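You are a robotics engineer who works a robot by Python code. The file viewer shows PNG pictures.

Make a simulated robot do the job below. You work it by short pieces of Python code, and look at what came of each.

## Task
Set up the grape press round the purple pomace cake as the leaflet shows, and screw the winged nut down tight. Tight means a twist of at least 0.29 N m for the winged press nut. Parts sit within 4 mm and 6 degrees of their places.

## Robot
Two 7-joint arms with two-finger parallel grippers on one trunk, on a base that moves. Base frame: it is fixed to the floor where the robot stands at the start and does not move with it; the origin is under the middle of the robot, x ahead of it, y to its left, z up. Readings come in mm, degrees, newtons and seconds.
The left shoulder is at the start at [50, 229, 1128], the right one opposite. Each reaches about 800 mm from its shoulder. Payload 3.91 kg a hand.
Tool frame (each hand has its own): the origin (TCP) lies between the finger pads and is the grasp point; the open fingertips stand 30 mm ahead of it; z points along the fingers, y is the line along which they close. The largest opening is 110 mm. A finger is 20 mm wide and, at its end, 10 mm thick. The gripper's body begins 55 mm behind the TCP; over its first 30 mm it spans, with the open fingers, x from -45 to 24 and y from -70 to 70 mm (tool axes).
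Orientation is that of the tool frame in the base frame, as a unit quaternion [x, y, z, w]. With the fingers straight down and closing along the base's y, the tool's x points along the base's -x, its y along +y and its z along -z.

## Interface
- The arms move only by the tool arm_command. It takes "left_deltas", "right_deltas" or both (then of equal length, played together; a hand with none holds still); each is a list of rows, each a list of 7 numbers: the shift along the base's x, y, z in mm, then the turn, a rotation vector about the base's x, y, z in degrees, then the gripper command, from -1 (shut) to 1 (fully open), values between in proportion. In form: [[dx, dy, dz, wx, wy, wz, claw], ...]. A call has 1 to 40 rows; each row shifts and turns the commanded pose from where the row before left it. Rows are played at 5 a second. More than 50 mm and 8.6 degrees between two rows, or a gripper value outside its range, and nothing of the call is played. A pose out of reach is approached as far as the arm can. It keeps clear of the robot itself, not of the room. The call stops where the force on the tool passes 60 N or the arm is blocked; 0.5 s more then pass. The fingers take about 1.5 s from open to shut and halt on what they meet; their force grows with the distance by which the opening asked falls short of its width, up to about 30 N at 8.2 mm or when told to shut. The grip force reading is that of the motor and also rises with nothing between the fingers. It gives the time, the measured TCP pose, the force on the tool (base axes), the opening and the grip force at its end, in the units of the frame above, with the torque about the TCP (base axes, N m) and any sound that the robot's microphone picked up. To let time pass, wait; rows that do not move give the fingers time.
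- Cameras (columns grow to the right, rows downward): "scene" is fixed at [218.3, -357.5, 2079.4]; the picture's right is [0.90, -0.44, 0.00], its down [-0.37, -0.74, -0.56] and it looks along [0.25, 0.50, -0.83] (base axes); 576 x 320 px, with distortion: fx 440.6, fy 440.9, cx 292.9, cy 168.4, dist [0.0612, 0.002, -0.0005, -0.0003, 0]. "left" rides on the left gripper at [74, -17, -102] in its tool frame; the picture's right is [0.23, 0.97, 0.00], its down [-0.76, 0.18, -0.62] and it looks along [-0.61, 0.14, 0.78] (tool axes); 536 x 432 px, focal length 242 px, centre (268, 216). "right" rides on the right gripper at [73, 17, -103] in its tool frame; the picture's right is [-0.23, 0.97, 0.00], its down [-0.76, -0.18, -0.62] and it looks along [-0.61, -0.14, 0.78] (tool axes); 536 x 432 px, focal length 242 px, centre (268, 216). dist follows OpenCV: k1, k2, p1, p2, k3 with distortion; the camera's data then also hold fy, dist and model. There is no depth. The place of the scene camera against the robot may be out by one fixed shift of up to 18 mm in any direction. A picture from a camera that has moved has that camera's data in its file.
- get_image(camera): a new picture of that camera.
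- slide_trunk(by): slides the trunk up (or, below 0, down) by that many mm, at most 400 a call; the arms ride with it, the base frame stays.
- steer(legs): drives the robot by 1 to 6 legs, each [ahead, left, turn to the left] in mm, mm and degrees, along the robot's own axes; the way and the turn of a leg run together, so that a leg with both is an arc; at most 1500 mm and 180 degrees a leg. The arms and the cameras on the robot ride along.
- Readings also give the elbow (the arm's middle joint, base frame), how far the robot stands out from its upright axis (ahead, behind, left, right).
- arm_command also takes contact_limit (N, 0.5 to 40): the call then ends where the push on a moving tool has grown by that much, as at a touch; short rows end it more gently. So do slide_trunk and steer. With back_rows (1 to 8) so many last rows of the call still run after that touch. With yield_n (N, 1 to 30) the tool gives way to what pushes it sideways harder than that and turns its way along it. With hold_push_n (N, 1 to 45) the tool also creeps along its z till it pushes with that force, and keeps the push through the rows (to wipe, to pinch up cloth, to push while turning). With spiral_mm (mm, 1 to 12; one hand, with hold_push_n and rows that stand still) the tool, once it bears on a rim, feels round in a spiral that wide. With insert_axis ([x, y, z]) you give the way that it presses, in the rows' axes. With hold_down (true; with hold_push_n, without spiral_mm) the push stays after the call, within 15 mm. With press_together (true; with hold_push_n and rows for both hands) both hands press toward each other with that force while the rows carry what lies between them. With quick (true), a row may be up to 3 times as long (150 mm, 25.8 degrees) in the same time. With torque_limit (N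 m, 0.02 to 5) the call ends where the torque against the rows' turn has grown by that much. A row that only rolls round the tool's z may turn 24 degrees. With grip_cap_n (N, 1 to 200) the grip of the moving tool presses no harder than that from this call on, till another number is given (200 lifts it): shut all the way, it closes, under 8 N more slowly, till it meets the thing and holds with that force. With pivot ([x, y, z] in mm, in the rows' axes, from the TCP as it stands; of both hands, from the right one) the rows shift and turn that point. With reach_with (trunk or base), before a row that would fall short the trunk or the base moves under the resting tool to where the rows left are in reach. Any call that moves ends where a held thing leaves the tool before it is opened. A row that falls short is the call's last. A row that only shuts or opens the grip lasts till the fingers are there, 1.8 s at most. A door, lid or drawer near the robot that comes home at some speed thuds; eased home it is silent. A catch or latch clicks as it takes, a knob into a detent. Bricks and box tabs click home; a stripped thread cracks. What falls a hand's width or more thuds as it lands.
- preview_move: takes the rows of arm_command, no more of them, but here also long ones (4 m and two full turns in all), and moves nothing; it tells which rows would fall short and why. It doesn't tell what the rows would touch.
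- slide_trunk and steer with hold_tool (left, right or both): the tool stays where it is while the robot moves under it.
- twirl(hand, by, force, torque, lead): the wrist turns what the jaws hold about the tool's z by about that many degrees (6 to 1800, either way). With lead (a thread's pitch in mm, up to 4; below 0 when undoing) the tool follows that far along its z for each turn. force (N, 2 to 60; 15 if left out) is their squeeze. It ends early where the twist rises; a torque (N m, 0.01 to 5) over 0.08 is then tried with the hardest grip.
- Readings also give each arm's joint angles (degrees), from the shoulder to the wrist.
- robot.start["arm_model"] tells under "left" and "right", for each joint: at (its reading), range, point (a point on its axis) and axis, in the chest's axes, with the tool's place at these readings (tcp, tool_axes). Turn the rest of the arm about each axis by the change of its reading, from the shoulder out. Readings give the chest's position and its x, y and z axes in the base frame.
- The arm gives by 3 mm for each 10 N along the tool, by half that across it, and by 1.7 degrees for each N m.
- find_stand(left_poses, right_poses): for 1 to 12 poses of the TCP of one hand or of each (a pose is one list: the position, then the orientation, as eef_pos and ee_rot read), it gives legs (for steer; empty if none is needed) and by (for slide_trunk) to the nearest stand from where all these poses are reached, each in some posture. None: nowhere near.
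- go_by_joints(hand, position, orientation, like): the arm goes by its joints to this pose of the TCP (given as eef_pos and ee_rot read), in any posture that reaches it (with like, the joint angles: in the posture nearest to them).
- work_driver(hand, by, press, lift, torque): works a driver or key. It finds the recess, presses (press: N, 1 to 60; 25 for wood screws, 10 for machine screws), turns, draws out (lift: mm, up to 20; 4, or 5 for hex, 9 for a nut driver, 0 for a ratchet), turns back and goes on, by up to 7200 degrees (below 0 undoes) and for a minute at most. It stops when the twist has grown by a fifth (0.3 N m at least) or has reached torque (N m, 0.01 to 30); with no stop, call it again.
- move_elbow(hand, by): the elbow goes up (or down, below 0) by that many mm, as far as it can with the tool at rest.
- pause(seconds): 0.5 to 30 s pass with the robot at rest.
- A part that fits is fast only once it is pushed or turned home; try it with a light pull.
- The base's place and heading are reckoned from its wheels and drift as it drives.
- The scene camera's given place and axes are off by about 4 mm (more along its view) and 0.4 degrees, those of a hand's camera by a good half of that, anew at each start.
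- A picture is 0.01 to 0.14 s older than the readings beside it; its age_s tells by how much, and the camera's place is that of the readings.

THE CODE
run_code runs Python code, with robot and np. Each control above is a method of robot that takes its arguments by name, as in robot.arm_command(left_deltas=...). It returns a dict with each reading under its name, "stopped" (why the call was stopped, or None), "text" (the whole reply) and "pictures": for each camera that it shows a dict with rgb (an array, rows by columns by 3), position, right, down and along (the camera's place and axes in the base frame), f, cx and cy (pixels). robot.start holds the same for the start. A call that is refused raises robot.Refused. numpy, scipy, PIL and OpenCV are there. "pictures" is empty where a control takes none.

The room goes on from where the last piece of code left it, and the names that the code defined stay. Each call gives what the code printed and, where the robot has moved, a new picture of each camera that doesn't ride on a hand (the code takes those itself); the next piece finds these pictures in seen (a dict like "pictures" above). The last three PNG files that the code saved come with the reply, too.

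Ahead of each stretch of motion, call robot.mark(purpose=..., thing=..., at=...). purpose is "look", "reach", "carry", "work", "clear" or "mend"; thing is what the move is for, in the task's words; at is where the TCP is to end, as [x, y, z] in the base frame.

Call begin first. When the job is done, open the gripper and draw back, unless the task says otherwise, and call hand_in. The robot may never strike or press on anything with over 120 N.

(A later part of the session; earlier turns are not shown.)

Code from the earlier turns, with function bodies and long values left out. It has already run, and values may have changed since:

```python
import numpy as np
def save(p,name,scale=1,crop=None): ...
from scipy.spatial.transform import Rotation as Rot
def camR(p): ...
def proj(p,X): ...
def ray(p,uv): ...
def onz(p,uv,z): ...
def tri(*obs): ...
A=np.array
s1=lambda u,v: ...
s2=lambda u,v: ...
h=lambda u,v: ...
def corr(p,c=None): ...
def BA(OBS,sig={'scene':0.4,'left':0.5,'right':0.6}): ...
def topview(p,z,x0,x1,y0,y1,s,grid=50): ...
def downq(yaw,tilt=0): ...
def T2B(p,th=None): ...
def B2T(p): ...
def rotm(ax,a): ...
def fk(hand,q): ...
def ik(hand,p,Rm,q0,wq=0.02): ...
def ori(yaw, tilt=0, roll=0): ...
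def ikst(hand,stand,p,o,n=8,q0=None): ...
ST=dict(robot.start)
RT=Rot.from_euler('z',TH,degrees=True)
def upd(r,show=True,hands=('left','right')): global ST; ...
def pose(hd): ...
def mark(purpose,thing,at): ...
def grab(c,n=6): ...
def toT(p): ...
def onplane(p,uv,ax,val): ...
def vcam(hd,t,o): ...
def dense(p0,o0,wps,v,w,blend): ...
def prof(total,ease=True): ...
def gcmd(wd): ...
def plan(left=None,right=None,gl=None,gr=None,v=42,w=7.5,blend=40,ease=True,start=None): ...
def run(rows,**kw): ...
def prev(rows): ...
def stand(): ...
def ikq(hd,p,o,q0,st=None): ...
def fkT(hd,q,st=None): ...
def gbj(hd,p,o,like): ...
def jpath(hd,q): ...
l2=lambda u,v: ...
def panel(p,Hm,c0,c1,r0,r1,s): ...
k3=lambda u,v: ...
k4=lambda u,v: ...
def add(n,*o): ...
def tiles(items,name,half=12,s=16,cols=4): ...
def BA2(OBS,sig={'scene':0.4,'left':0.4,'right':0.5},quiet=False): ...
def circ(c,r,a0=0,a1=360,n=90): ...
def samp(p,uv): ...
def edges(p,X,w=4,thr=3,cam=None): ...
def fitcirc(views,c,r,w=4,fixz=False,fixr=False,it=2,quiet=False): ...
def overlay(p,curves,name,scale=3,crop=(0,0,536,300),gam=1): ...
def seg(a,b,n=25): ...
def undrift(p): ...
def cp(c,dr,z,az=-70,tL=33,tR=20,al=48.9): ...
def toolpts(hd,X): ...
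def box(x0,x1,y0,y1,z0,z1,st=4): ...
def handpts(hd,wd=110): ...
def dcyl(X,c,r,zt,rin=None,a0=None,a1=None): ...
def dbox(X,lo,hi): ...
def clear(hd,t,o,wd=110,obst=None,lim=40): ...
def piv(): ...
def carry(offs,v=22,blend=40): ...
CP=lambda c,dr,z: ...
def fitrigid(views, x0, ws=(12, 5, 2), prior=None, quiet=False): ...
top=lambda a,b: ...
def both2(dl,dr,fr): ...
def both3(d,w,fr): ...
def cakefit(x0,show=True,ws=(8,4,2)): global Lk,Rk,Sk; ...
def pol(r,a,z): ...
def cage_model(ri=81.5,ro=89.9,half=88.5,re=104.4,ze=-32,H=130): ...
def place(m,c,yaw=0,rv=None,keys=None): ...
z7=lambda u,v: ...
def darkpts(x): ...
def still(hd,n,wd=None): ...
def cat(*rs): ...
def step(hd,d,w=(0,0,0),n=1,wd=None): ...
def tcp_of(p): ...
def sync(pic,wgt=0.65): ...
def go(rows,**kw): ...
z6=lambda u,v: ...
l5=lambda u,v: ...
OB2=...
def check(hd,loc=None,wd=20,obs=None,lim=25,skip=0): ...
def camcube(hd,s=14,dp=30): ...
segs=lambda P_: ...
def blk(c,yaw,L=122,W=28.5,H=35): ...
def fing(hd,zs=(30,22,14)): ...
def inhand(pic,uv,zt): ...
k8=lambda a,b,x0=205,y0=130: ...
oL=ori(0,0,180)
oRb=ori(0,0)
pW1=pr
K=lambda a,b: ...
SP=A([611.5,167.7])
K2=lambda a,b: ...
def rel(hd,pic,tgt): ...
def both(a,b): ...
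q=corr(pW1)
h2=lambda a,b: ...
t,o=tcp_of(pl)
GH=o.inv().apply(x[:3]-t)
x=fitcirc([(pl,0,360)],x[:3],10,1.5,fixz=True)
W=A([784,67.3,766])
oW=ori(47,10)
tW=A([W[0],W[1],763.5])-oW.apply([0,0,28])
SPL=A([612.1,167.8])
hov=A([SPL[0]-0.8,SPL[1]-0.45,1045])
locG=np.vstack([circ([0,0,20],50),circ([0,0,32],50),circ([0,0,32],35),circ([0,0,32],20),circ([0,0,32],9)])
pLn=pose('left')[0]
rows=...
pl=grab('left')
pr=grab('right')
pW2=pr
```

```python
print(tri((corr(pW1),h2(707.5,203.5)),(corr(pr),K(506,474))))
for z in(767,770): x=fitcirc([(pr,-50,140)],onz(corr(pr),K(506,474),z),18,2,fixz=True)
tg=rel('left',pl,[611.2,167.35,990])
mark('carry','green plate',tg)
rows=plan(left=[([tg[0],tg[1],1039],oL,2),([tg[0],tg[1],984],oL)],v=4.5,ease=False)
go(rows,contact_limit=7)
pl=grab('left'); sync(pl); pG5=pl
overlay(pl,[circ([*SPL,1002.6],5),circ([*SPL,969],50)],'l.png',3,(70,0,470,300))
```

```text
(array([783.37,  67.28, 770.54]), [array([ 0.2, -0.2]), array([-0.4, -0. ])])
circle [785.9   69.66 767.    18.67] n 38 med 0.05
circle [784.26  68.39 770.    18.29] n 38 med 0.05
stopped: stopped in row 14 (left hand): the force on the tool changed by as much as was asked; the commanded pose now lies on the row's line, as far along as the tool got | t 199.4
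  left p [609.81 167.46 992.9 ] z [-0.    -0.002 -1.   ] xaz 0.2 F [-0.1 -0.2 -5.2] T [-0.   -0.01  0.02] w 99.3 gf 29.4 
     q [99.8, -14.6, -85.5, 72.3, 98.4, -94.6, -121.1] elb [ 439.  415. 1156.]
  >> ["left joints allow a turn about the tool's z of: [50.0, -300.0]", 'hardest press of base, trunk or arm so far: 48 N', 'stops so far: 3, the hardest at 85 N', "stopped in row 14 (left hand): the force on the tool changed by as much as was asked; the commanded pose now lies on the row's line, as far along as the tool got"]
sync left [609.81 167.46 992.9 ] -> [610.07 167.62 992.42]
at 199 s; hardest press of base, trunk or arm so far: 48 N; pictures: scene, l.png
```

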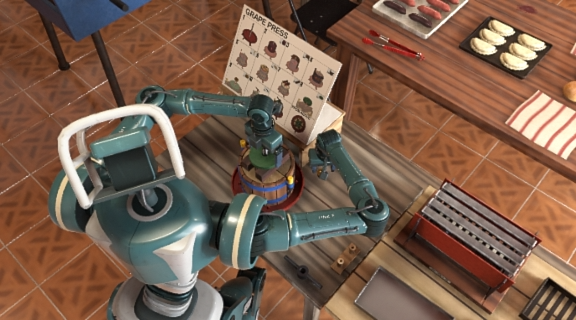

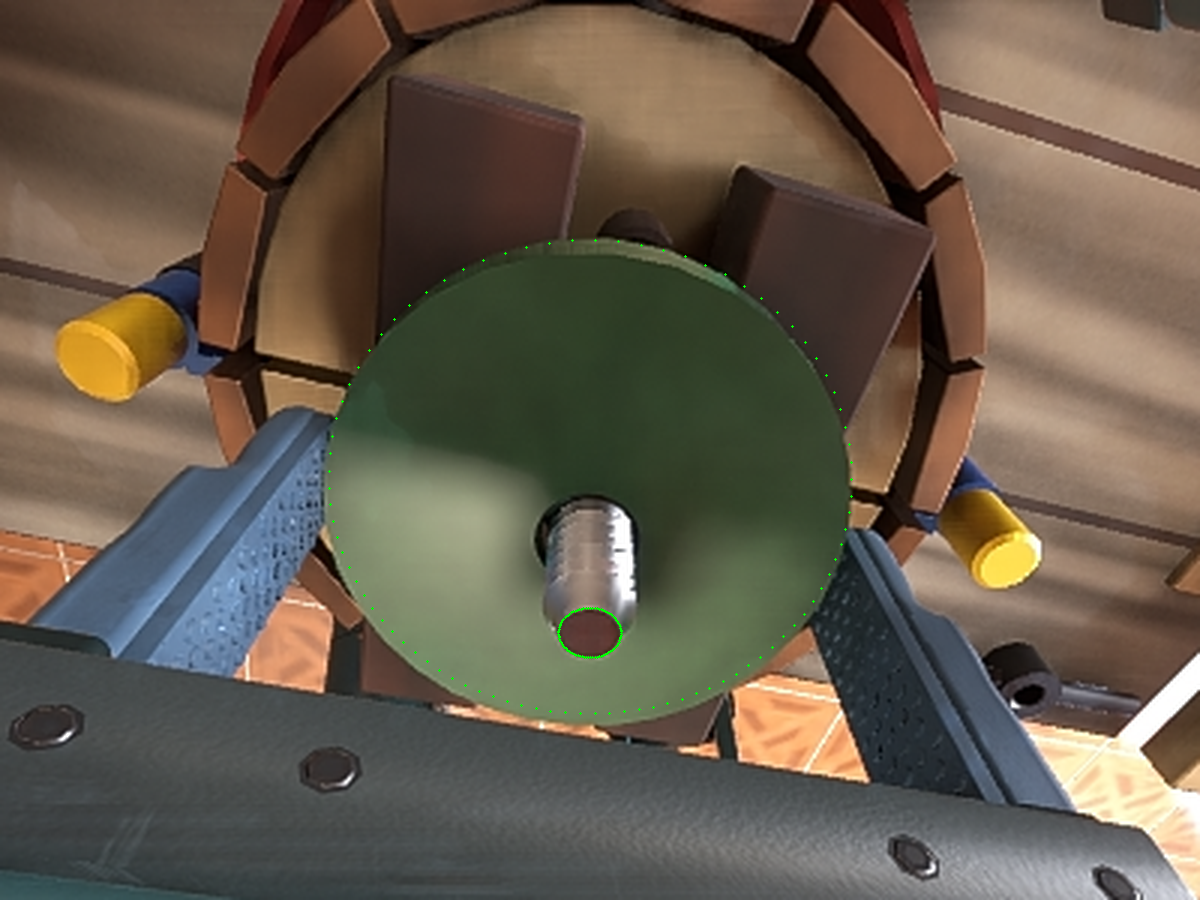

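```python
ql=ST['left_joint angles']
for P_,o in[([560,450,1010],ori(-60,70,180)),([560,450,1020],ori(-50,65,180)),([540,430,1030],ori(-45,60,180))]:
    print(ikq('left',P_,o,ql))
    rows=plan(left=[(pose('left')[0]+[0,0,55],oL,15),(P_,o)],v=30,gl=110); prev(rows)
N=A([461.6,-124.4,786.5]); st=stand(); qr=[75,60,-85,125,-90,80,-150]
for back,turn in[(30,-18),(80,0),(100,0),(120,0),(70,-10),(70,-18)]:
    s=[st[0]-back*np.cos(np.radians(st[2]+turn/2)),st[1]-back*np.sin(np.radians(st[2]+turn/2)),st[2]+turn,st[3]]
    print(back,turn,A(s).round())
    print('   nut180',ikq('right',[N[0],N[1],795],ori(0,0),qr,s)); print('   nut0',ikq('right',[N[0],N[1],795],ori(180,0),qr[:6]+[20],s)); print('   sp',ikq('right',[611,168,1040],ori(0,0),[93,55,-74,110,-79,105,-85],s))
pz=lambda p,o:[float(x) for x in T2B(p)]+[float(x) for x in (RT*o).as_quat()]
print(robot.find_stand(right_poses=[pz([N[0],N[1],795],ori(0,0)),pz([N[0],N[1],850],ori(0,0)),pz([611,168,1045],ori(0,0))])['text'])
```

```text
(array([ 125.,   44., -144.,  102.,   22.,   45., -113.]), np.float64(0.0), array([ 210.,  637., 1220.]))
16 rows; left hand would fall short: row 11, 12, 13, 14, 15, 16 (row 11: joint 7 at its end (1 is at the shoulder); short by 7.0 mm and 2.0 degrees; another posture of the arm reaches the last pose; with reach_with the robot looks for a place from which the rows are in reach)
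(array([ 130.,   47., -144.,  110.,   17.,   31., -102.]), np.float64(0.0), array([ 185.,  637., 1233.]))
15 rows; left hand would fall short: row 12, 13, 14, 15 (row 12: joint 7 at its end (1 is at the shoulder); short by 26.0 mm and 7.0 degrees; another posture of the arm reaches the last pose; with reach_with the robot looks for a place from which the rows are in reach)
(array([ 137.,   49., -144.,  119.,    2.,   21.,  -82.]), np.float64(0.1), array([ 163.,  633., 1247.]))
14 rows; left hand would fall short: row 12, 13, 14 (row 12: joint 7 at its end (1 is at the shoulder); short by 22.0 mm and 6.0 degrees; another posture of the arm reaches the last pose; with reach_with the robot looks for a place from which the rows are in reach)
30 -18 [ 173.  124.   11. 1103.]
   nut180 (array([  62.,   86.,  -93.,  141., -115.,   73., -110.]), np.float64(7.7), array([ 360., -387., 1081.]))
   nut0 (array([  61.,   86.,  -93.,  141., -115.,   73.,   70.]), np.float64(7.6), array([ 360., -387., 1081.]))
   sp (array([ 98.,  19., -77.,  93., -82., 105., -94.]), np.float64(0.0), array([ 571., -119., 1149.]))
80 0 [ 132.   96.   29. 1103.]
   nut180 (array([  61.,  104.,  -99.,  141., -113.,   62., -109.]), np.float64(19.4), array([ 390., -373., 1126.]))
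   nut0 (array([  62.,  104., -100.,  141., -113.,   62.,   71.]), np.float64(19.3), array([ 390., -373., 1126.]))
   sp (array([ 97.,  39., -76.,  98., -82., 107., -90.]), np.float64(0.0), array([ 592., -118., 1138.]))
100 0 [ 114.   86.   29. 1103.]
   nut180 (array([  63.,  101.,  -99.,  141., -114.,   65., -107.]), np.float64(9.3), array([ 384., -379., 1118.]))
   nut0 (array([  64.,  101., -100.,  141., -114.,   65.,   73.]), np.float64(9.3), array([ 384., -379., 1118.]))
   sp (array([ 97.,  37., -77.,  93., -83., 107., -93.]), np.float64(0.0), array([ 575., -116., 1139.]))
120 0 [  96.   76.   29. 1103.]
   nut180 (array([  66.,   98.,  -99.,  141., -115.,   67., -104.]), np.float64(0.0), array([ 377., -384., 1111.]))
   nut0 (array([  66.,   98.,  -99.,  141., -115.,   67.,   76.]), np.float64(0.0), array([ 377., -384., 1111.]))
   sp (array([ 97.,  35., -77.,  88., -84., 107., -97.]), np.float64(0.0), array([ 558., -114., 1141.]))
70 -10 [ 138.  106.   19. 1103.]
   nut180 (array([  63.,   91.,  -96.,  141., -115.,   70., -107.]), np.float64(3.6), array([ 367., -386., 1096.]))
   nut0 (array([  63.,   91.,  -96.,  141., -115.,   70.,   73.]), np.float64(3.5), array([ 367., -386., 1096.]))
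   sp (array([ 98.,  26., -77.,  91., -83., 106., -95.]), np.float64(0.0), array([ 565., -117., 1145.]))
70 -18 [ 136.  110.   11. 1103.]
   nut180 (array([  65.,   80.,  -92.,  137., -113.,   75., -109.]), np.float64(0.0), array([ 349., -390., 1071.]))
   nut0 (array([  64.,   80.,  -92.,  137., -113.,   75.,   71.]), np.float64(0.0), array([ 349., -390., 1070.]))
   sp (array([  98.,   15.,  -78.,   82.,  -84.,  105., -101.]), np.float64(0.0), array([ 534., -112., 1151.]))
legs: [[0.0, 150.0, 0.0]]
by: 0.0
at 199 s; hardest press of base, trunk or arm so far: 48 N; pictures: scene
```

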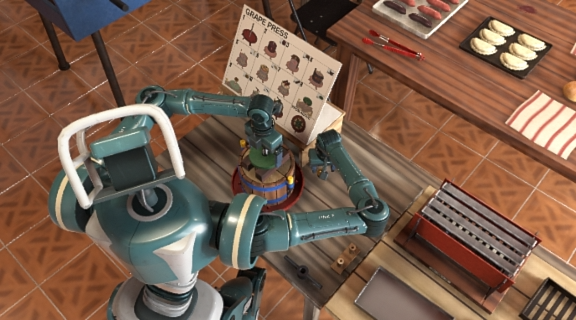

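```python
W=A([784.1,68.2,770.3])
p0=pose('left')[0]
la=cat(step('left',[0.4,0,-1.2]),still('left',1),still('left',2,110))
la=cat(la,plan(left=[(p0+[0,0,58],oL,20),([520,420,1020],ori(10,0,180))],v=30,gl=110,start={'left':(p0+[0.4,0,-1.2],pose('left')[1])}))
check('left',wd=110,skip=1)
tW=rel('right',pW2,A([W[0],W[1],765.5])-oW.apply([1,0,26.5])); print(tW, (tW+oW.apply([10,0,30]))[2])
ra=plan(right=[(tW-oW.apply([0,0,4]),oW)],v=10)
check('right',wd=54)
mark('clear','green plate',[520,420,1020])
go(both(la,ra))
pr=grab('right'); sync(pr); pW3=pr
overlay(pr,[circ(W,18.2),circ(W-[0,0,10],18.2,150,300,30)],'r.png',3,(100,0,500,300))
```

```text
{'fing-blk1': (18, [610.0, 168.0, 1003.0]), 'fing-blk2': (18, [610.0, 168.0, 1003.0]), 'fing-spindle': (10, [587.0, 233.0, 1043.0])}
[782.44  67.04 790.49] 759.2115581926241
{'body-shelf': (17, [781.0, 65.0, 803.0]), 'body-shelfside': (13, [782.0, 67.0, 794.0]), 'body-leaf2': (20, [781.0, 66.0, 797.0]), 'fing-table': (4, [782.0, 67.0, 794.0])}
stopped: None | t 203.2
  left p [ 520.44  419.98 1019.9 ] z [-0.004  0.002 -1.   ] xaz 9.5 F [-0.2 -0.5 -0.5] T [ 0.01 -0.03  0.  ] w 110.2 gf 0.0 
     q [99.0, 31.9, -81.4, 105.1, 101.1, -101.0, -124.5] elb [ 305.  617. 1149.]
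  right p [781.13  65.69 794.1 ] z [ 0.122  0.13  -0.984] xaz -133.1 F [0.4 0.8 0.3] T [-0.   -0.01 -0.02] w 54.4 gf 0.0 
     q [68.9, 64.7, -85.0, 98.8, -104.4, 67.7, -162.3] elb [ 610. -211. 1050.]
  >> ["left joints allow a turn about the tool's z of: [50.0, -320.0]", "right joints allow a turn about the tool's z of: [340.0, -10.0]", 'hardest press of base, trunk or arm so far: 48 N', 'stops so far: 3, the hardest at 85 N']
sync right [781.13  65.69 794.1 ] -> [781.2   64.89 794.21]
at 203 s; hardest press of base, trunk or arm so far: 48 N; pictures: scene, r.png
```

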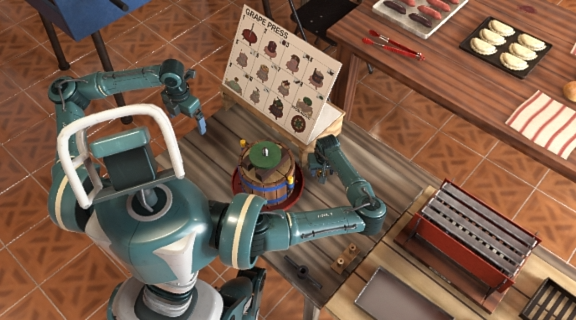

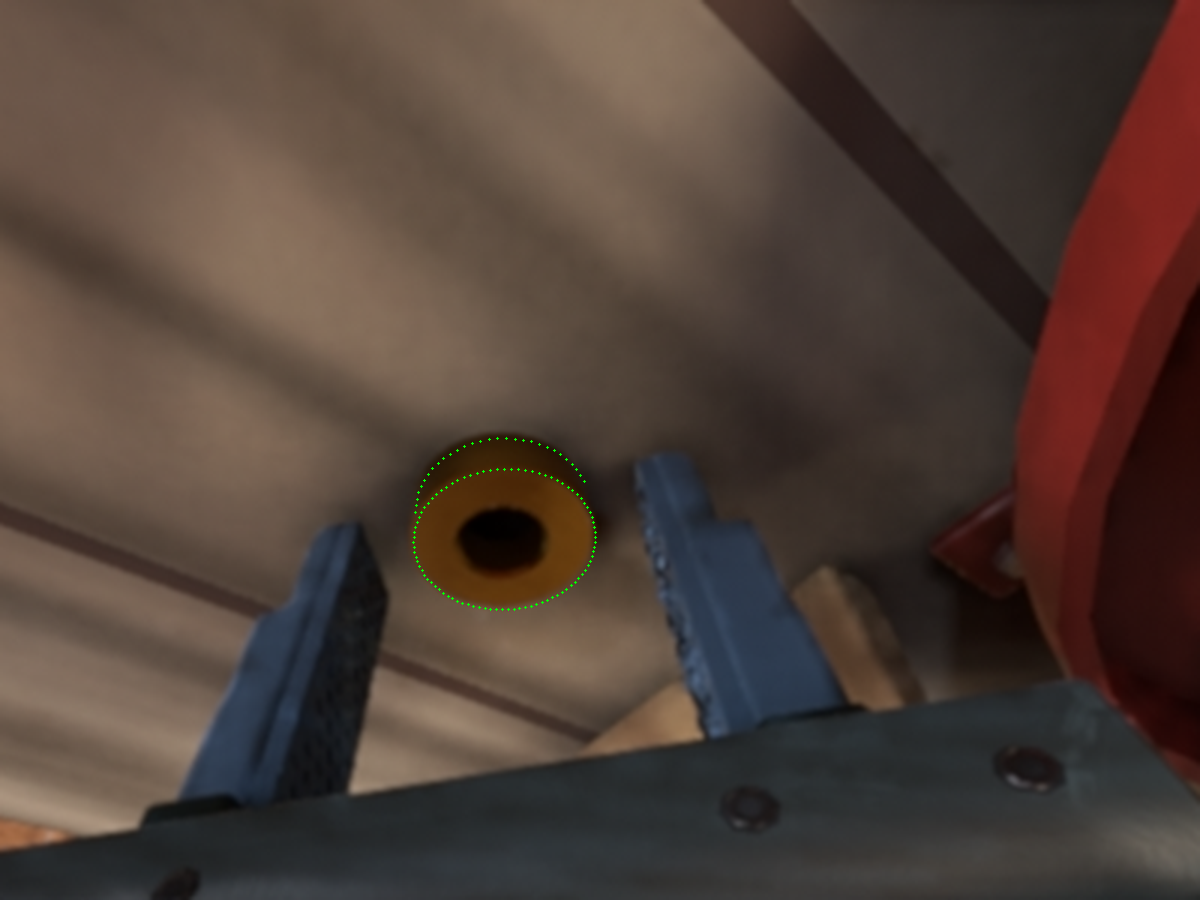

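```python
mark('reach','brass washer',pose('right')[0]+[0,0,-2.2])
go(cat(step('right',[0.2,0.2,-2.2],wd=46),still('right',1,46),still('right',1,0)))
pr=grab('right'); sync(pr); pW4=pr
x=fitcirc([(pr,-50,140)],W,18.2,2,fixz=True); t,o=tcp_of(pr); WH=o.inv().apply(x[:3]-t); print(WH); oWg=o
locW=o.inv().apply(np.vstack([circ(x[:3]-[0,0,dz],r) for dz in(0,11) for r in(9,18.2)])-t)
OB2['green']=lambda X:dcyl(X,SP,50,972)
M=o.as_matrix(); oWp=Rot.from_euler('z',180-np.degrees(np.arctan2(M[1,0],M[0,0])),degrees=True)*o
SPR=A([610.7,167.6])
hov=A([*SPR,1002.6+11+13])-oWp.apply(WH); print(hov)
p0=pose('right')[0]
rows=plan(right=[(p0-o.apply([0,0,50]),o,20),([730,40,1000],ori(25,10),60),(hov+[25,-30,8],oWp,25),(hov,oWp)],v=28)
check('right',locW,wd=37,skip=2); prev(rows);
```

```text
stopped: None | t 204.2
  right p [781.25  66.28 792.6 ] z [ 0.122  0.13  -0.984] xaz -132.9 F [-0.2  0.1  0.3] T [-0.01  0.02  0.  ] w 34.1 gf 29.6 
     q [68.7, 64.5, -85.1, 98.5, -104.5, 67.4, -162.4] elb [ 613. -209. 1050.]
  >> ["right joints allow a turn about the tool's z of: [340.0, -10.0]", 'hardest press of base, trunk or arm so far: 48 N', 'stops so far: 3, the hardest at 85 N']
sync right [781.25  66.28 792.6 ] -> [781.81  65.41 791.75]
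circle [783.88  67.69 770.3   17.81] n 38 med 0.1
[ 0.55  0.58 21.23]
[ 607.48  167.03 1047.6 ]
{'body-shelf': (22, [778.0, 61.0, 824.0]), 'body-shelfside': (20, [778.0, 61.0, 824.0]), 'body-leaf2': (23, [778.0, 61.0, 824.0]), 'fing-spindle': (15, [613.0, 160.0, 1049.0]), 'load-spindle': (13, [607.0, 167.0, 1048.0])}
16 rows; every row is in reach
at 204 s; hardest press of base, trunk or arm so far: 48 N; pictures: scene
```

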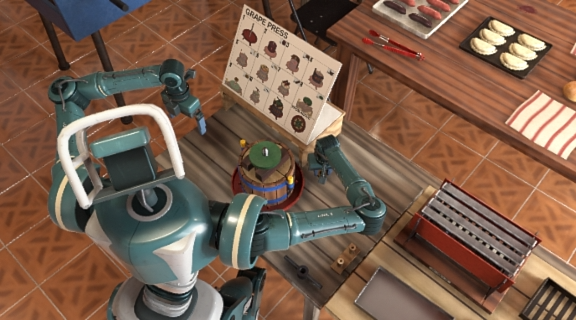

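```python
mark('carry','brass washer',hov)
go(rows); print(stand())
pr=grab('right'); sync(pr); pW5=pr; t,o=tcp_of(pr)
xw=fitcirc([(pr,-90,90)],t+o.apply(WH),17.5,2,fixr=True); print(o.inv().apply(xw[:3]-t))
xg=fitcirc([(pr,60,300)],[*SPR,971.5],50,3,fixz=True)
overlay(pr,[circ(xw[:3],17.5),circ([*SPR,971.5],50),circ([*SPR,971.5],10),circ([*SPR,1002.6],5)],'r.png',3,(100,0,500,300))
```

```text
stopped: None | t 207.9
  right p [ 607.77  166.65 1046.7 ] z [ 0.175  0.001 -0.985] xaz 179.9 F [ 0.2 -0.1 -0.8] T [-0.01  0.01 -0.02] w 34.0 gf 30.1 
     q [108.9, 45.7, -84.1, 122.5, -77.9, 101.8, -73.6] elb [ 648. -119. 1178.]
  >> ["right joints allow a turn about the tool's z of: [250.0, -100.0]", 'hardest press of base, trunk or arm so far: 48 N', 'stops so far: 3, the hardest at 85 N']
[np.float64(203.25983808049492), np.float64(135.1060258592894), 28.700000000000003, np.float64(1102.9999999999998)]
sync right [ 607.77  166.65 1046.7 ] -> [ 606.86  166.2  1046.25]
circle [ 611.1   166.43 1024.19   17.5 ] n 36 med 0.27
[-0.86  0.45 22.31]
circle [609.13 167.21 971.5   50.  ] n 48 med 0.14
at 208 s; hardest press of base, trunk or arm so far: 48 N; pictures: scene, r.png
```

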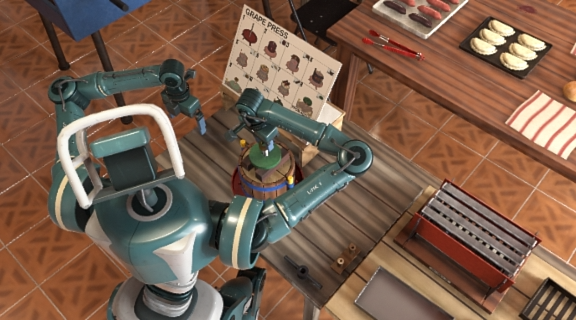

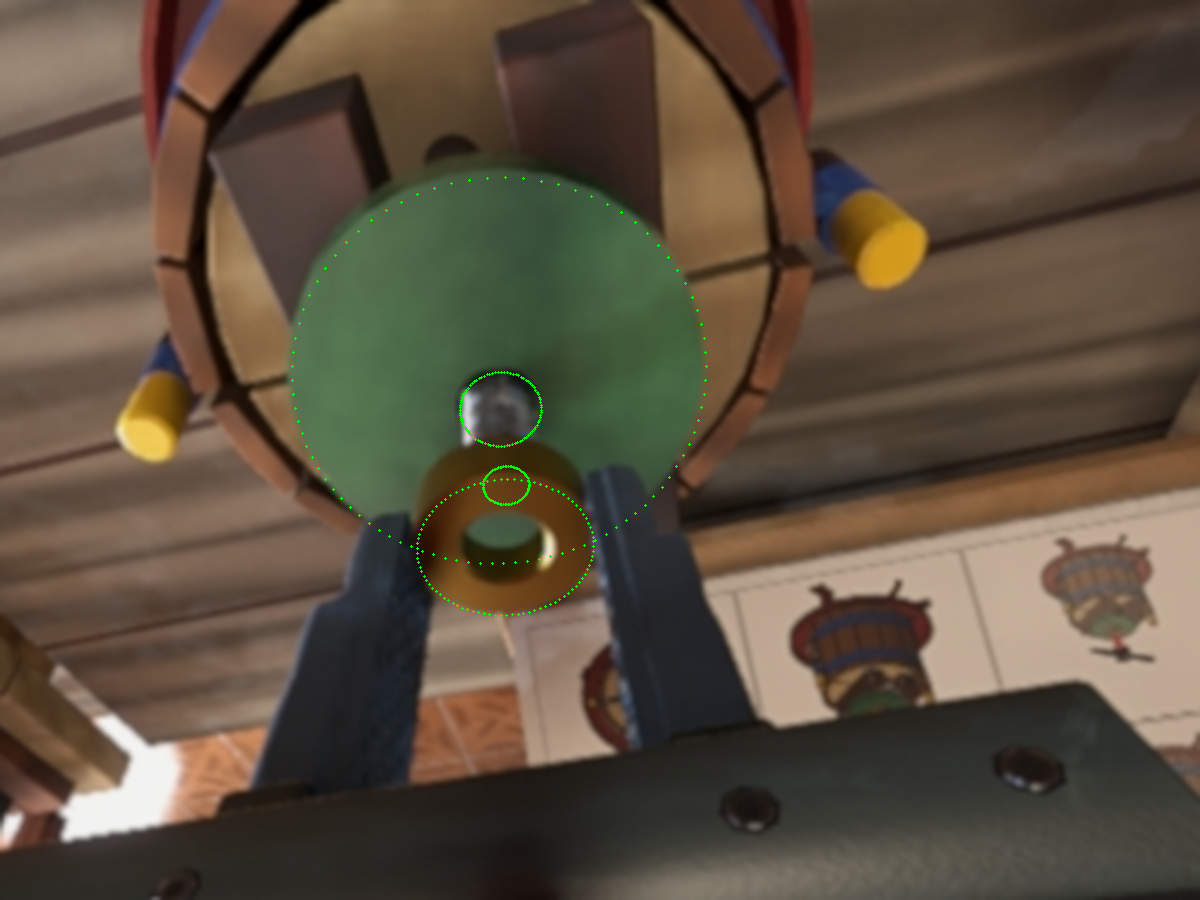

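```python
p0=pose('right')[0]; tg=p0+[-0.3,0.7,-42]
mark('carry','brass washer',tg)
rows=plan(right=[([tg[0],tg[1],p0[2]-6],pose('right')[1],2),(tg-[0,0,6],pose('right')[1])],v=4.5,ease=False)
go(rows,contact_limit=4)
pr=grab('right'); sync(pr); pW6=pr; t,o=tcp_of(pr)
xs=fitcirc([(pr,0,360)],[610,167.3,1002.6],5,2,fixz=True)
xw=fitcirc([(pr,100,260)],t+o.apply(WH),17.5,2,fixr=True); print(o.inv().apply(xw[:3]-t))
xg=fitcirc([(pr,60,300)],[*SPR,971.5],50,3,fixz=True)
overlay(pr,[circ(t+o.apply(WH),17.5),circ(xg[:3],50),circ(xs[:3],5)],'r.png',3,(100,0,500,300))
```

```text
stopped: stopped in row 6 (right hand): the force on the tool changed by as much as was asked; the commanded pose now lies on the row's line, as far along as the tool got | t 209.5
  right p [ 606.98  168.46 1031.5 ] z [ 0.172 -0.    -0.985] xaz 179.9 F [ 0.8 -0.6 -0.3] T [0.01 0.01 0.02] w 34.0 gf 29.7 
     q [107.0, 45.9, -84.9, 123.7, -80.1, 100.6, -73.1] elb [ 650. -120. 1172.]
  >> ["right joints allow a turn about the tool's z of: [250.0, -100.0]", 'hardest press of base, trunk or arm so far: 48 N', 'stops so far: 3, the hardest at 85 N', "stopped in row 6 (right hand): the force on the tool changed by as much as was asked; the commanded pose now lies on the row's line, as far along as the tool got"]
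sync right [ 606.98  168.46 1031.5 ] -> [ 607.15  167.44 1031.06]
circle [ 611.28  167.49 1002.6     5.11] n 72 med 0.36
circle [ 609.27  167.71 1010.61   17.5 ] n 32 med 0.07
[ 1.53  0.8  20.26]
circle [610.26 167.31 971.5   50.12] n 48 med 0.16
at 209 s; hardest press of base, trunk or arm so far: 48 N; pictures: scene, r.png
```

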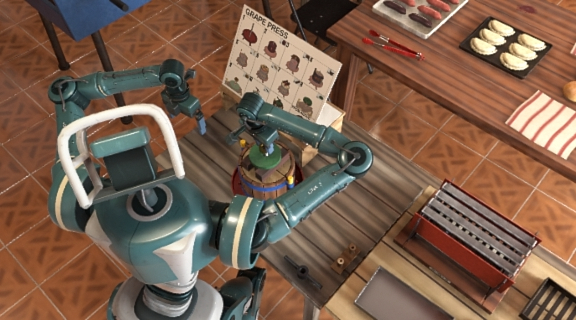

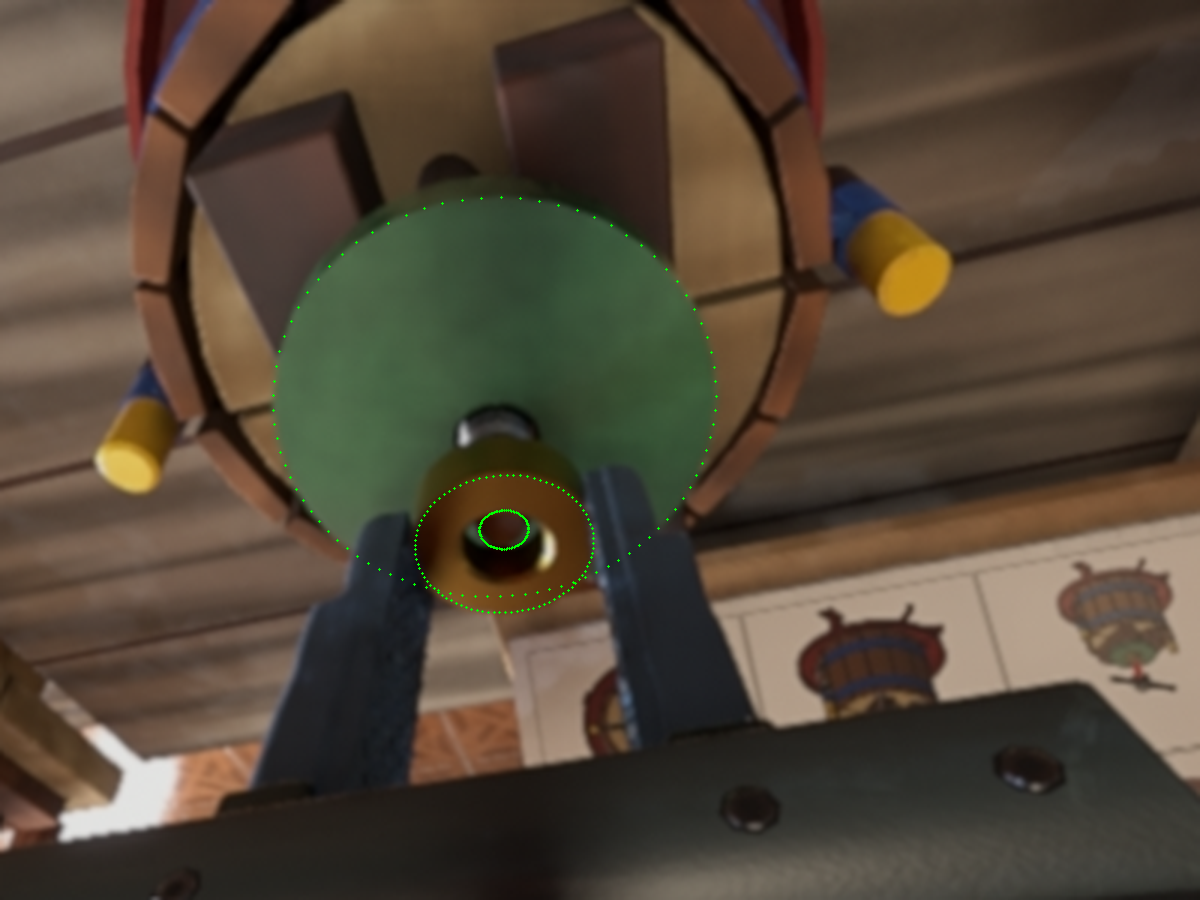

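```python
rows=cat(step('right',[1.1,-0.4,-0.5]),step('right',[0,0,-6],n=2),step('right',[0,0,-26],n=6))
go(rows,contact_limit=6,yield_n=2)
pr=grab('right'); sync(pr); pW6=pr; t,o=tcp_of(pr)
xs=fitcirc([(pr,0,360)],[610.5,167.3,1002.6],5,2,fixz=True)
xw=fitcirc([(pr,100,260)],t+o.apply(WH),17.5,2,fixr=True); print(o.inv().apply(xw[:3]-t))
xg=fitcirc([(pr,60,300)],[*SPR,971.5],50,3,fixz=True)
overlay(pr,[circ(t+o.apply(WH),17.5),circ(xg[:3],50),circ(xs[:3],5)],'r.png',3,(100,0,500,300))
```

```text
stopped: stopped in row 9 (right hand): the force on the tool changed by as much as was asked; the commanded pose now lies on the row's line, as far along as the tool got | t 211.8
  right p [ 608.23  167.   1006.1 ] z [ 0.175  0.001 -0.985] xaz 179.9 F [ 0.2 -0.4  0.4] T [ 0.   -0.04  0.  ] w 34.0 gf 30.1 
     q [103.9, 46.5, -86.6, 125.5, -84.0, 98.4, -72.4] elb [ 651. -121. 1159.]
  >> ["right joints allow a turn about the tool's z of: [240.0, -100.0]", 'hardest press of base, trunk or arm so far: 48 N', 'stops so far: 3, the hardest at 85 N', "stopped in row 9 (right hand): the force on the tool changed by as much as was asked; the commanded pose now lies on the row's line, as far along as the tool got"]
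sync right [ 608.23  167.   1006.1 ] -> [ 608.32  166.72 1005.3 ]
circle [ 610.75  166.8  1002.6     5.  ] n 72 med 0.07
circle [608.46 167.65 987.56  17.5 ] n 32 med 0.14
[ 2.95  1.05 17.06]
circle [610.6  166.99 971.5   50.1 ] n 46 med 0.08
at 212 s; hardest press of base, trunk or arm so far: 48 N; pictures: scene, r.png
```

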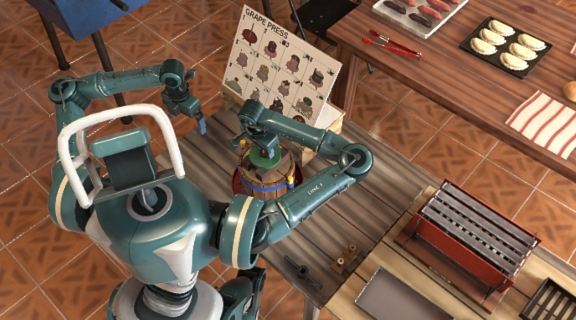

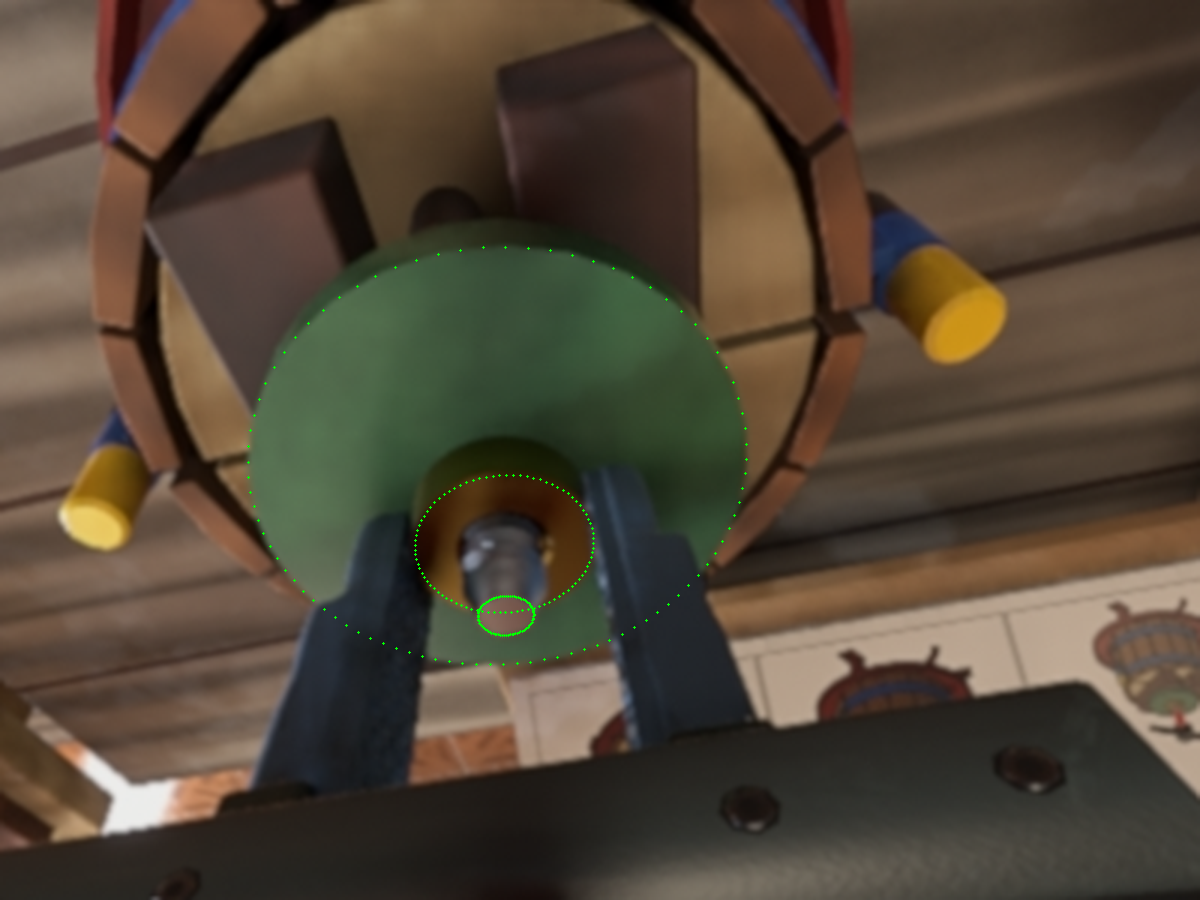

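```python
OB2['washer']=lambda X:dcyl(X,SP,18,985)
st=stand(); back=140; sh=-back*A([np.cos(np.radians(st[2])),np.sin(np.radians(st[2])),0])
oN=ori(-90,0); preN=A([N[0],N[1],905])-sh; print(preN)
p0,o0=pose('right')
rows=cat(still('right',2,50),plan(right=[(p0+[0,0,50],o0,18),([615,10,1020],ori(-55,3),50),(preN,oN)],v=30,gr=56))
check('right',wd=56,skip=1); prev(rows)
s=[st[0]+sh[0],st[1]+sh[1],st[2],st[3]]
print(ikq('right',[N[0],N[1],795],oN,[66,98,-99,135,-115,67,-14],s),ikq('right',[N[0],N[1],905],oN,[66,98,-99,135,-115,67,-14],s))
```

```text
[584.4  -57.17 905.  ]
{'fing-spindle': (14, [610.0, 133.0, 1048.0]), 'fing-green': (13, [608.0, 167.0, 1017.0]), 'fing-washer': (9, [608.0, 167.0, 1017.0])}
18 rows; every row is in reach
(array([  67.,   95.,  -98.,  138., -113.,   68.,  -15.]), np.float64(0.0), array([ 374., -386., 1104.])) (array([ 78., 101., -81., 141., -89.,  87., -21.]), np.float64(9.8), array([ 349., -397., 1114.]))
at 212 s; hardest press of base, trunk or arm so far: 48 N; pictures: scene
```

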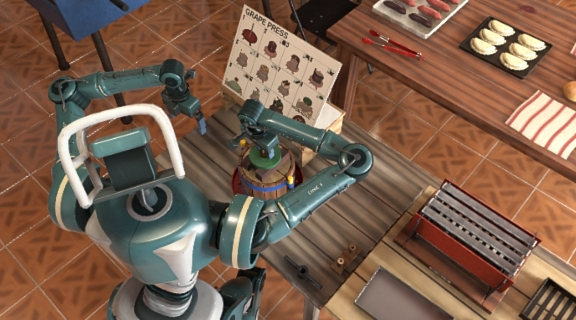

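```python
back=165; sh=-back*A([np.cos(np.radians(st[2])),np.sin(np.radians(st[2])),0]); preN=A([N[0],N[1],905])-sh
rows=cat(still('right',2,50),plan(right=[(p0+[0,0,50],o0,18),([620,10,1025],ori(-55,3),50),(preN,oN)],v=30,gr=56))
check('right',wd=56,skip=1)
mark('clear','brass washer',preN)
go(rows); print(stand())
pr=grab('right'); ps=grab('scene'); ps0=ps
save(pr,'r.png',2); save(ps,'s.png',6,(200,110,360,230))
```

```text
{'fing-spindle': (15, [611.0, 133.0, 1049.0]), 'fing-green': (13, [608.0, 167.0, 1017.0]), 'fing-washer': (9, [608.0, 167.0, 1017.0])}
stopped: None | t 216.2
  right p [605.5  -45.37 903.8 ] z [ 0.002  0.001 -1.   ] xaz 90.1 F [ 0.1  0.4 -0.6] T [0.01 0.03 0.01] w 56.1 gf 0.1 
     q [94.2, 97.0, -96.5, 139.6, -92.2, 88.9, -18.5] elb [ 490. -321. 1099.]
  >> ["right joints allow a turn about the tool's z of: [190.0, -150.0]", 'hardest press of base, trunk or arm so far: 48 N', 'stops so far: 3, the hardest at 85 N']
[np.float64(203.13014620102427), np.float64(135.04963422516363), 28.700000000000003, np.float64(1102.9999999999998)]
at 216 s; hardest press of base, trunk or arm so far: 48 N; pictures: scene, r.png, s.png
```

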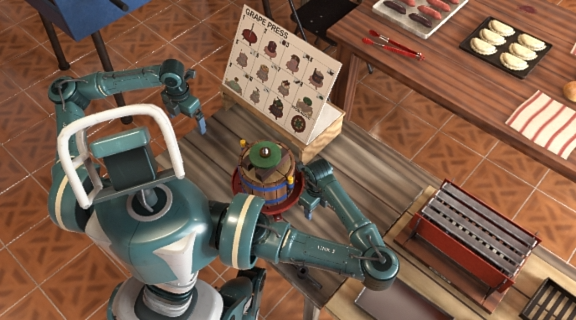

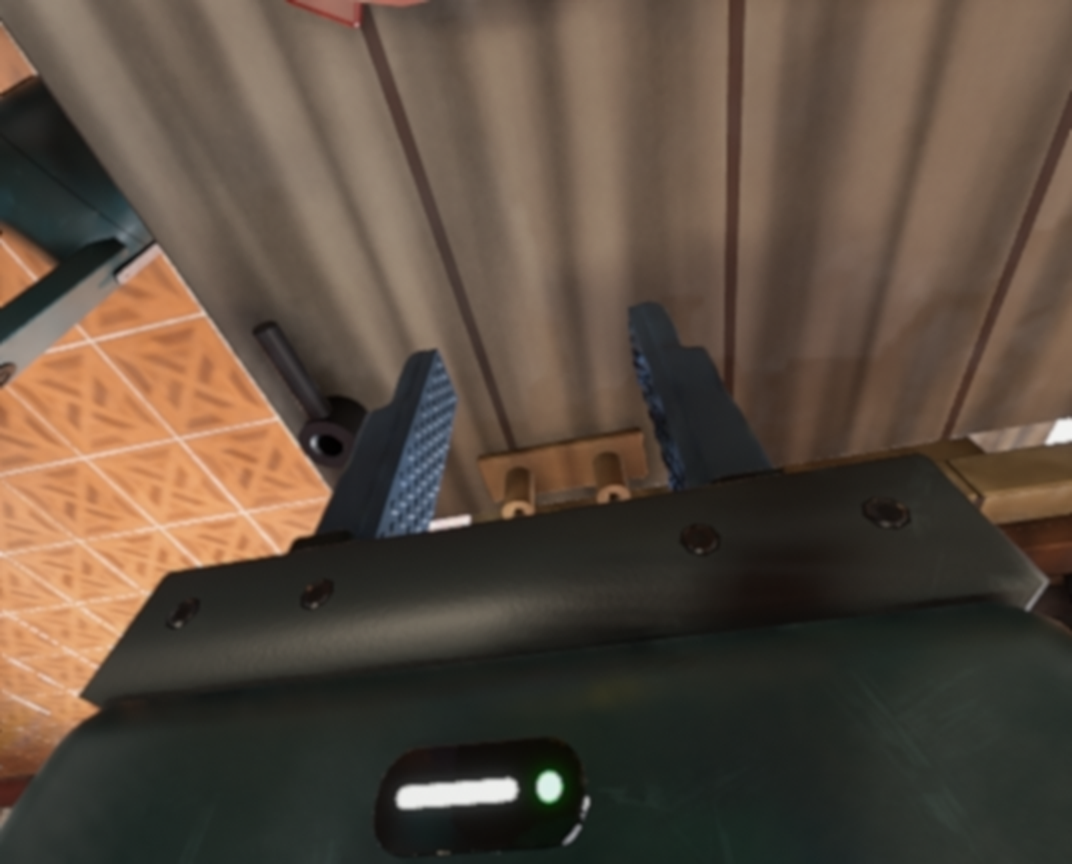

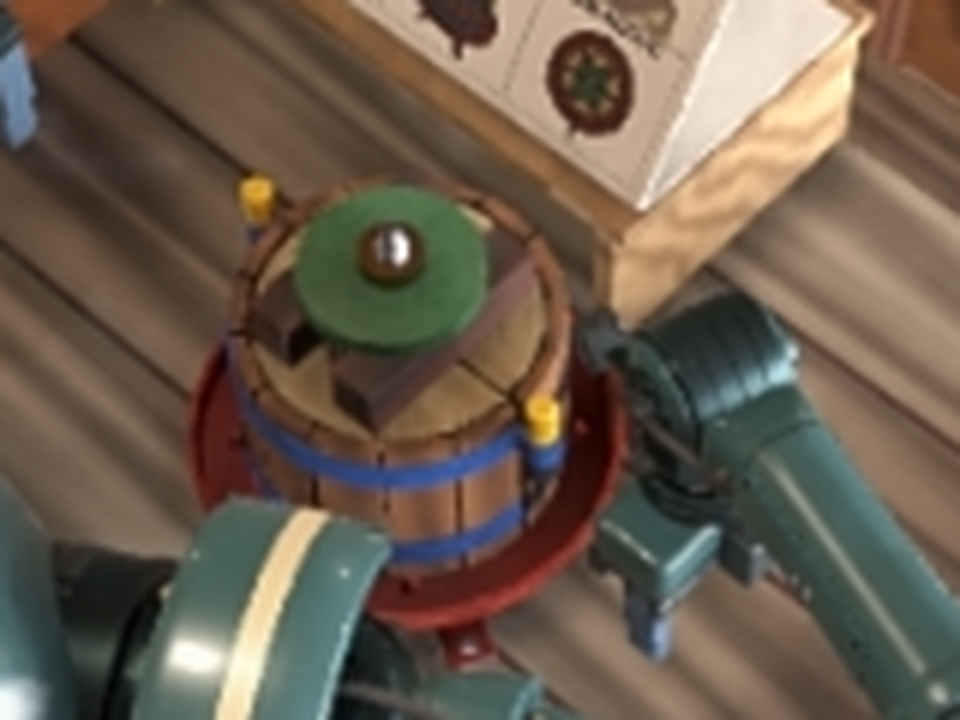

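```python
pN0=pr
mark('reach','winged nut',[N[0],N[1],905])
upd(robot.steer(legs=[[-165,0,0]])); print(stand())
pr=grab('right'); sync(pr); pN1=pr
overlay(pr,[circ(N,17.5)],'r.png',4,(130,0,410,270),.6)
```

```text
stopped: None | t 217.5
  left p [ 371.67  339.18 1020.2 ] z [ 0.002  0.002 -1.   ] xaz 9.7 F [-0.6 -0.6  0.3] T [ 0.   -0.08  0.01] w 110.2 gf 0.0 
     q [99.0, 31.9, -81.4, 105.2, 101.0, -101.0, -124.4] elb [ 154.  537. 1149.]
  right p [ 459.15 -126.05  905.  ] z [ 0.004  0.001 -1.   ] xaz 90.1 F [-0.9  0.2 -0.6] T [ 0.06 -0.06 -0.01] w 56.1 gf 0.1 
     q [94.2, 97.0, -96.4, 139.5, -92.1, 88.9, -18.7] elb [ 344. -403. 1099.]
  >> ['hardest press of base, trunk or arm so far: 48 N', 'stops so far: 3, the hardest at 85 N']
[np.float64(54.42756313303296), np.float64(53.043099187356226), 28.9, np.float64(1104.4999999999998)]
sync right [ 459.15 -126.05  905.  ] -> [ 458.11 -125.39  904.66]
at 218 s; hardest press of base, trunk or arm so far: 48 N; pictures: scene, r.png
```

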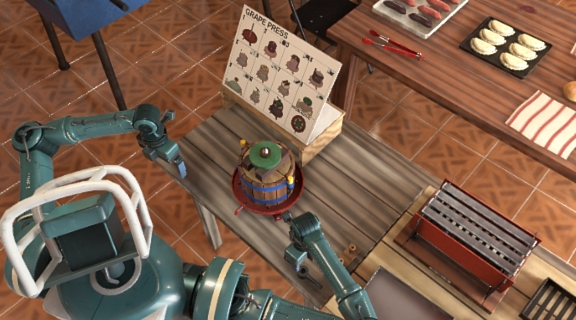

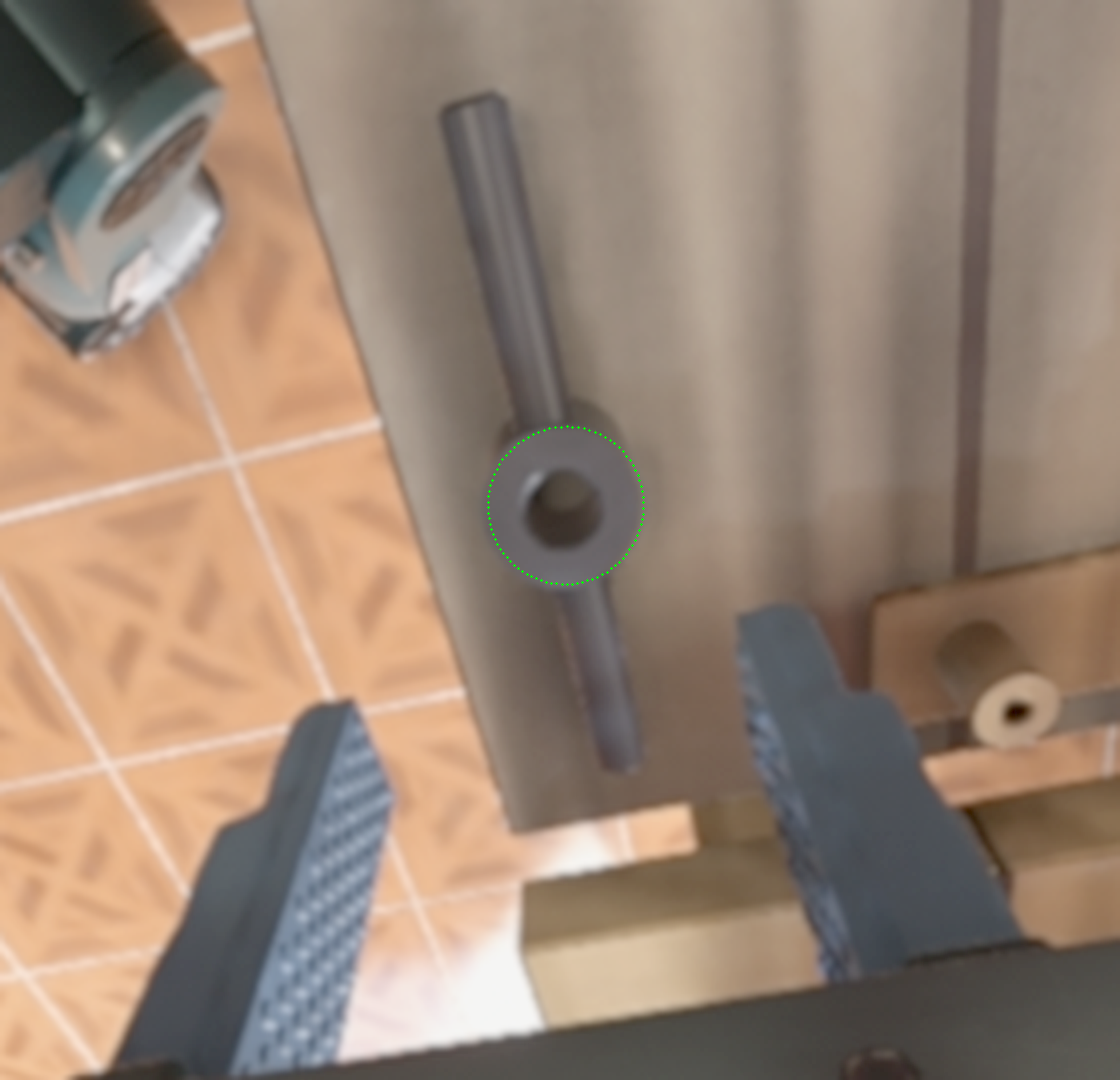

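```python
K4=lambda a,b:(130+a/4,b/4)
q=corr(pr); q0=corr(pN0)
print('hub',tri((q,K4(563,509)),(q0,h2(326,444))),'wing end',tri((q,K4(472,105)),(q0,h2(263,328))))
x=fitcirc([(pr,0,360)],onz(q,K4(563,509),787),8.7,1.5,fixz=True); x2=fitcirc([(pr,-50,20),(pr,160,240)],x[:3],17.5,2,fixz=True)
a,b=onz(q,K4(472,105),779),onz(q,K4(620,762),779); print(a,b,np.degrees(np.arctan2(*(a-b)[[1,0]])))
N=A([x2[0],x2[1],787.])
tN=rel('right',pr,[N[0],N[1],797]); mark('reach','winged nut',tN)
go(plan(right=[([tN[0],tN[1],850],oN,20),(tN,oN)],v=24))
pr=grab('right'); sync(pr); pN2=pr; t,o=tcp_of(pr); print(t)
x2=fitcirc([(pr,-50,20),(pr,160,240)],N,17.5,3,fixz=True)
overlay(pr,[circ(N,17.5)],'r.png',4,(130,0,410,270),.6)
```

```text
hub (array([ 460.89, -123.19,  788.07]), [array([-0.3, -0.4]), array([0.3, 0.3])]) wing end (array([460.12, -50.79, 778.53]), [array([0.3, 0.4]), array([-0.3, -0.2])])
circle [ 461.15 -124.58  787.      8.77] n 72 med 0.19
circle [ 460.59 -124.55  787.     17.96] n 30 med 0.08
[460.02 -50.55 779.  ] [ 461.07 -197.86  779.  ] 90.41067154122189
stopped: None | t 219.3
  right p [ 463.04 -124.9   796.6 ] z [-0.001  0.002 -1.   ] xaz 90.1 F [-1.1  0.1 -0.3] T [-0.   -0.01  0.  ] w 56.1 gf 0.1 
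     q [79.9, 91.3, -107.7, 133.5, -109.8, 70.1, -15.6] elb [ 368. -391. 1099.]
  >> ["right joints allow a turn about the tool's z of: [180.0, -150.0]", 'hardest press of base, trunk or arm so far: 48 N', 'stops so far: 3, the hardest at 85 N']
sync right [ 463.04 -124.9   796.6 ] -> [ 463.52 -125.14  797.03]
[ 463.78 -125.28  797.26]
circle [ 462.05 -126.06  787.     18.13] n 30 med 0.08
at 219 s; hardest press of base, trunk or arm so far: 48 N; pictures: scene, r.png
```

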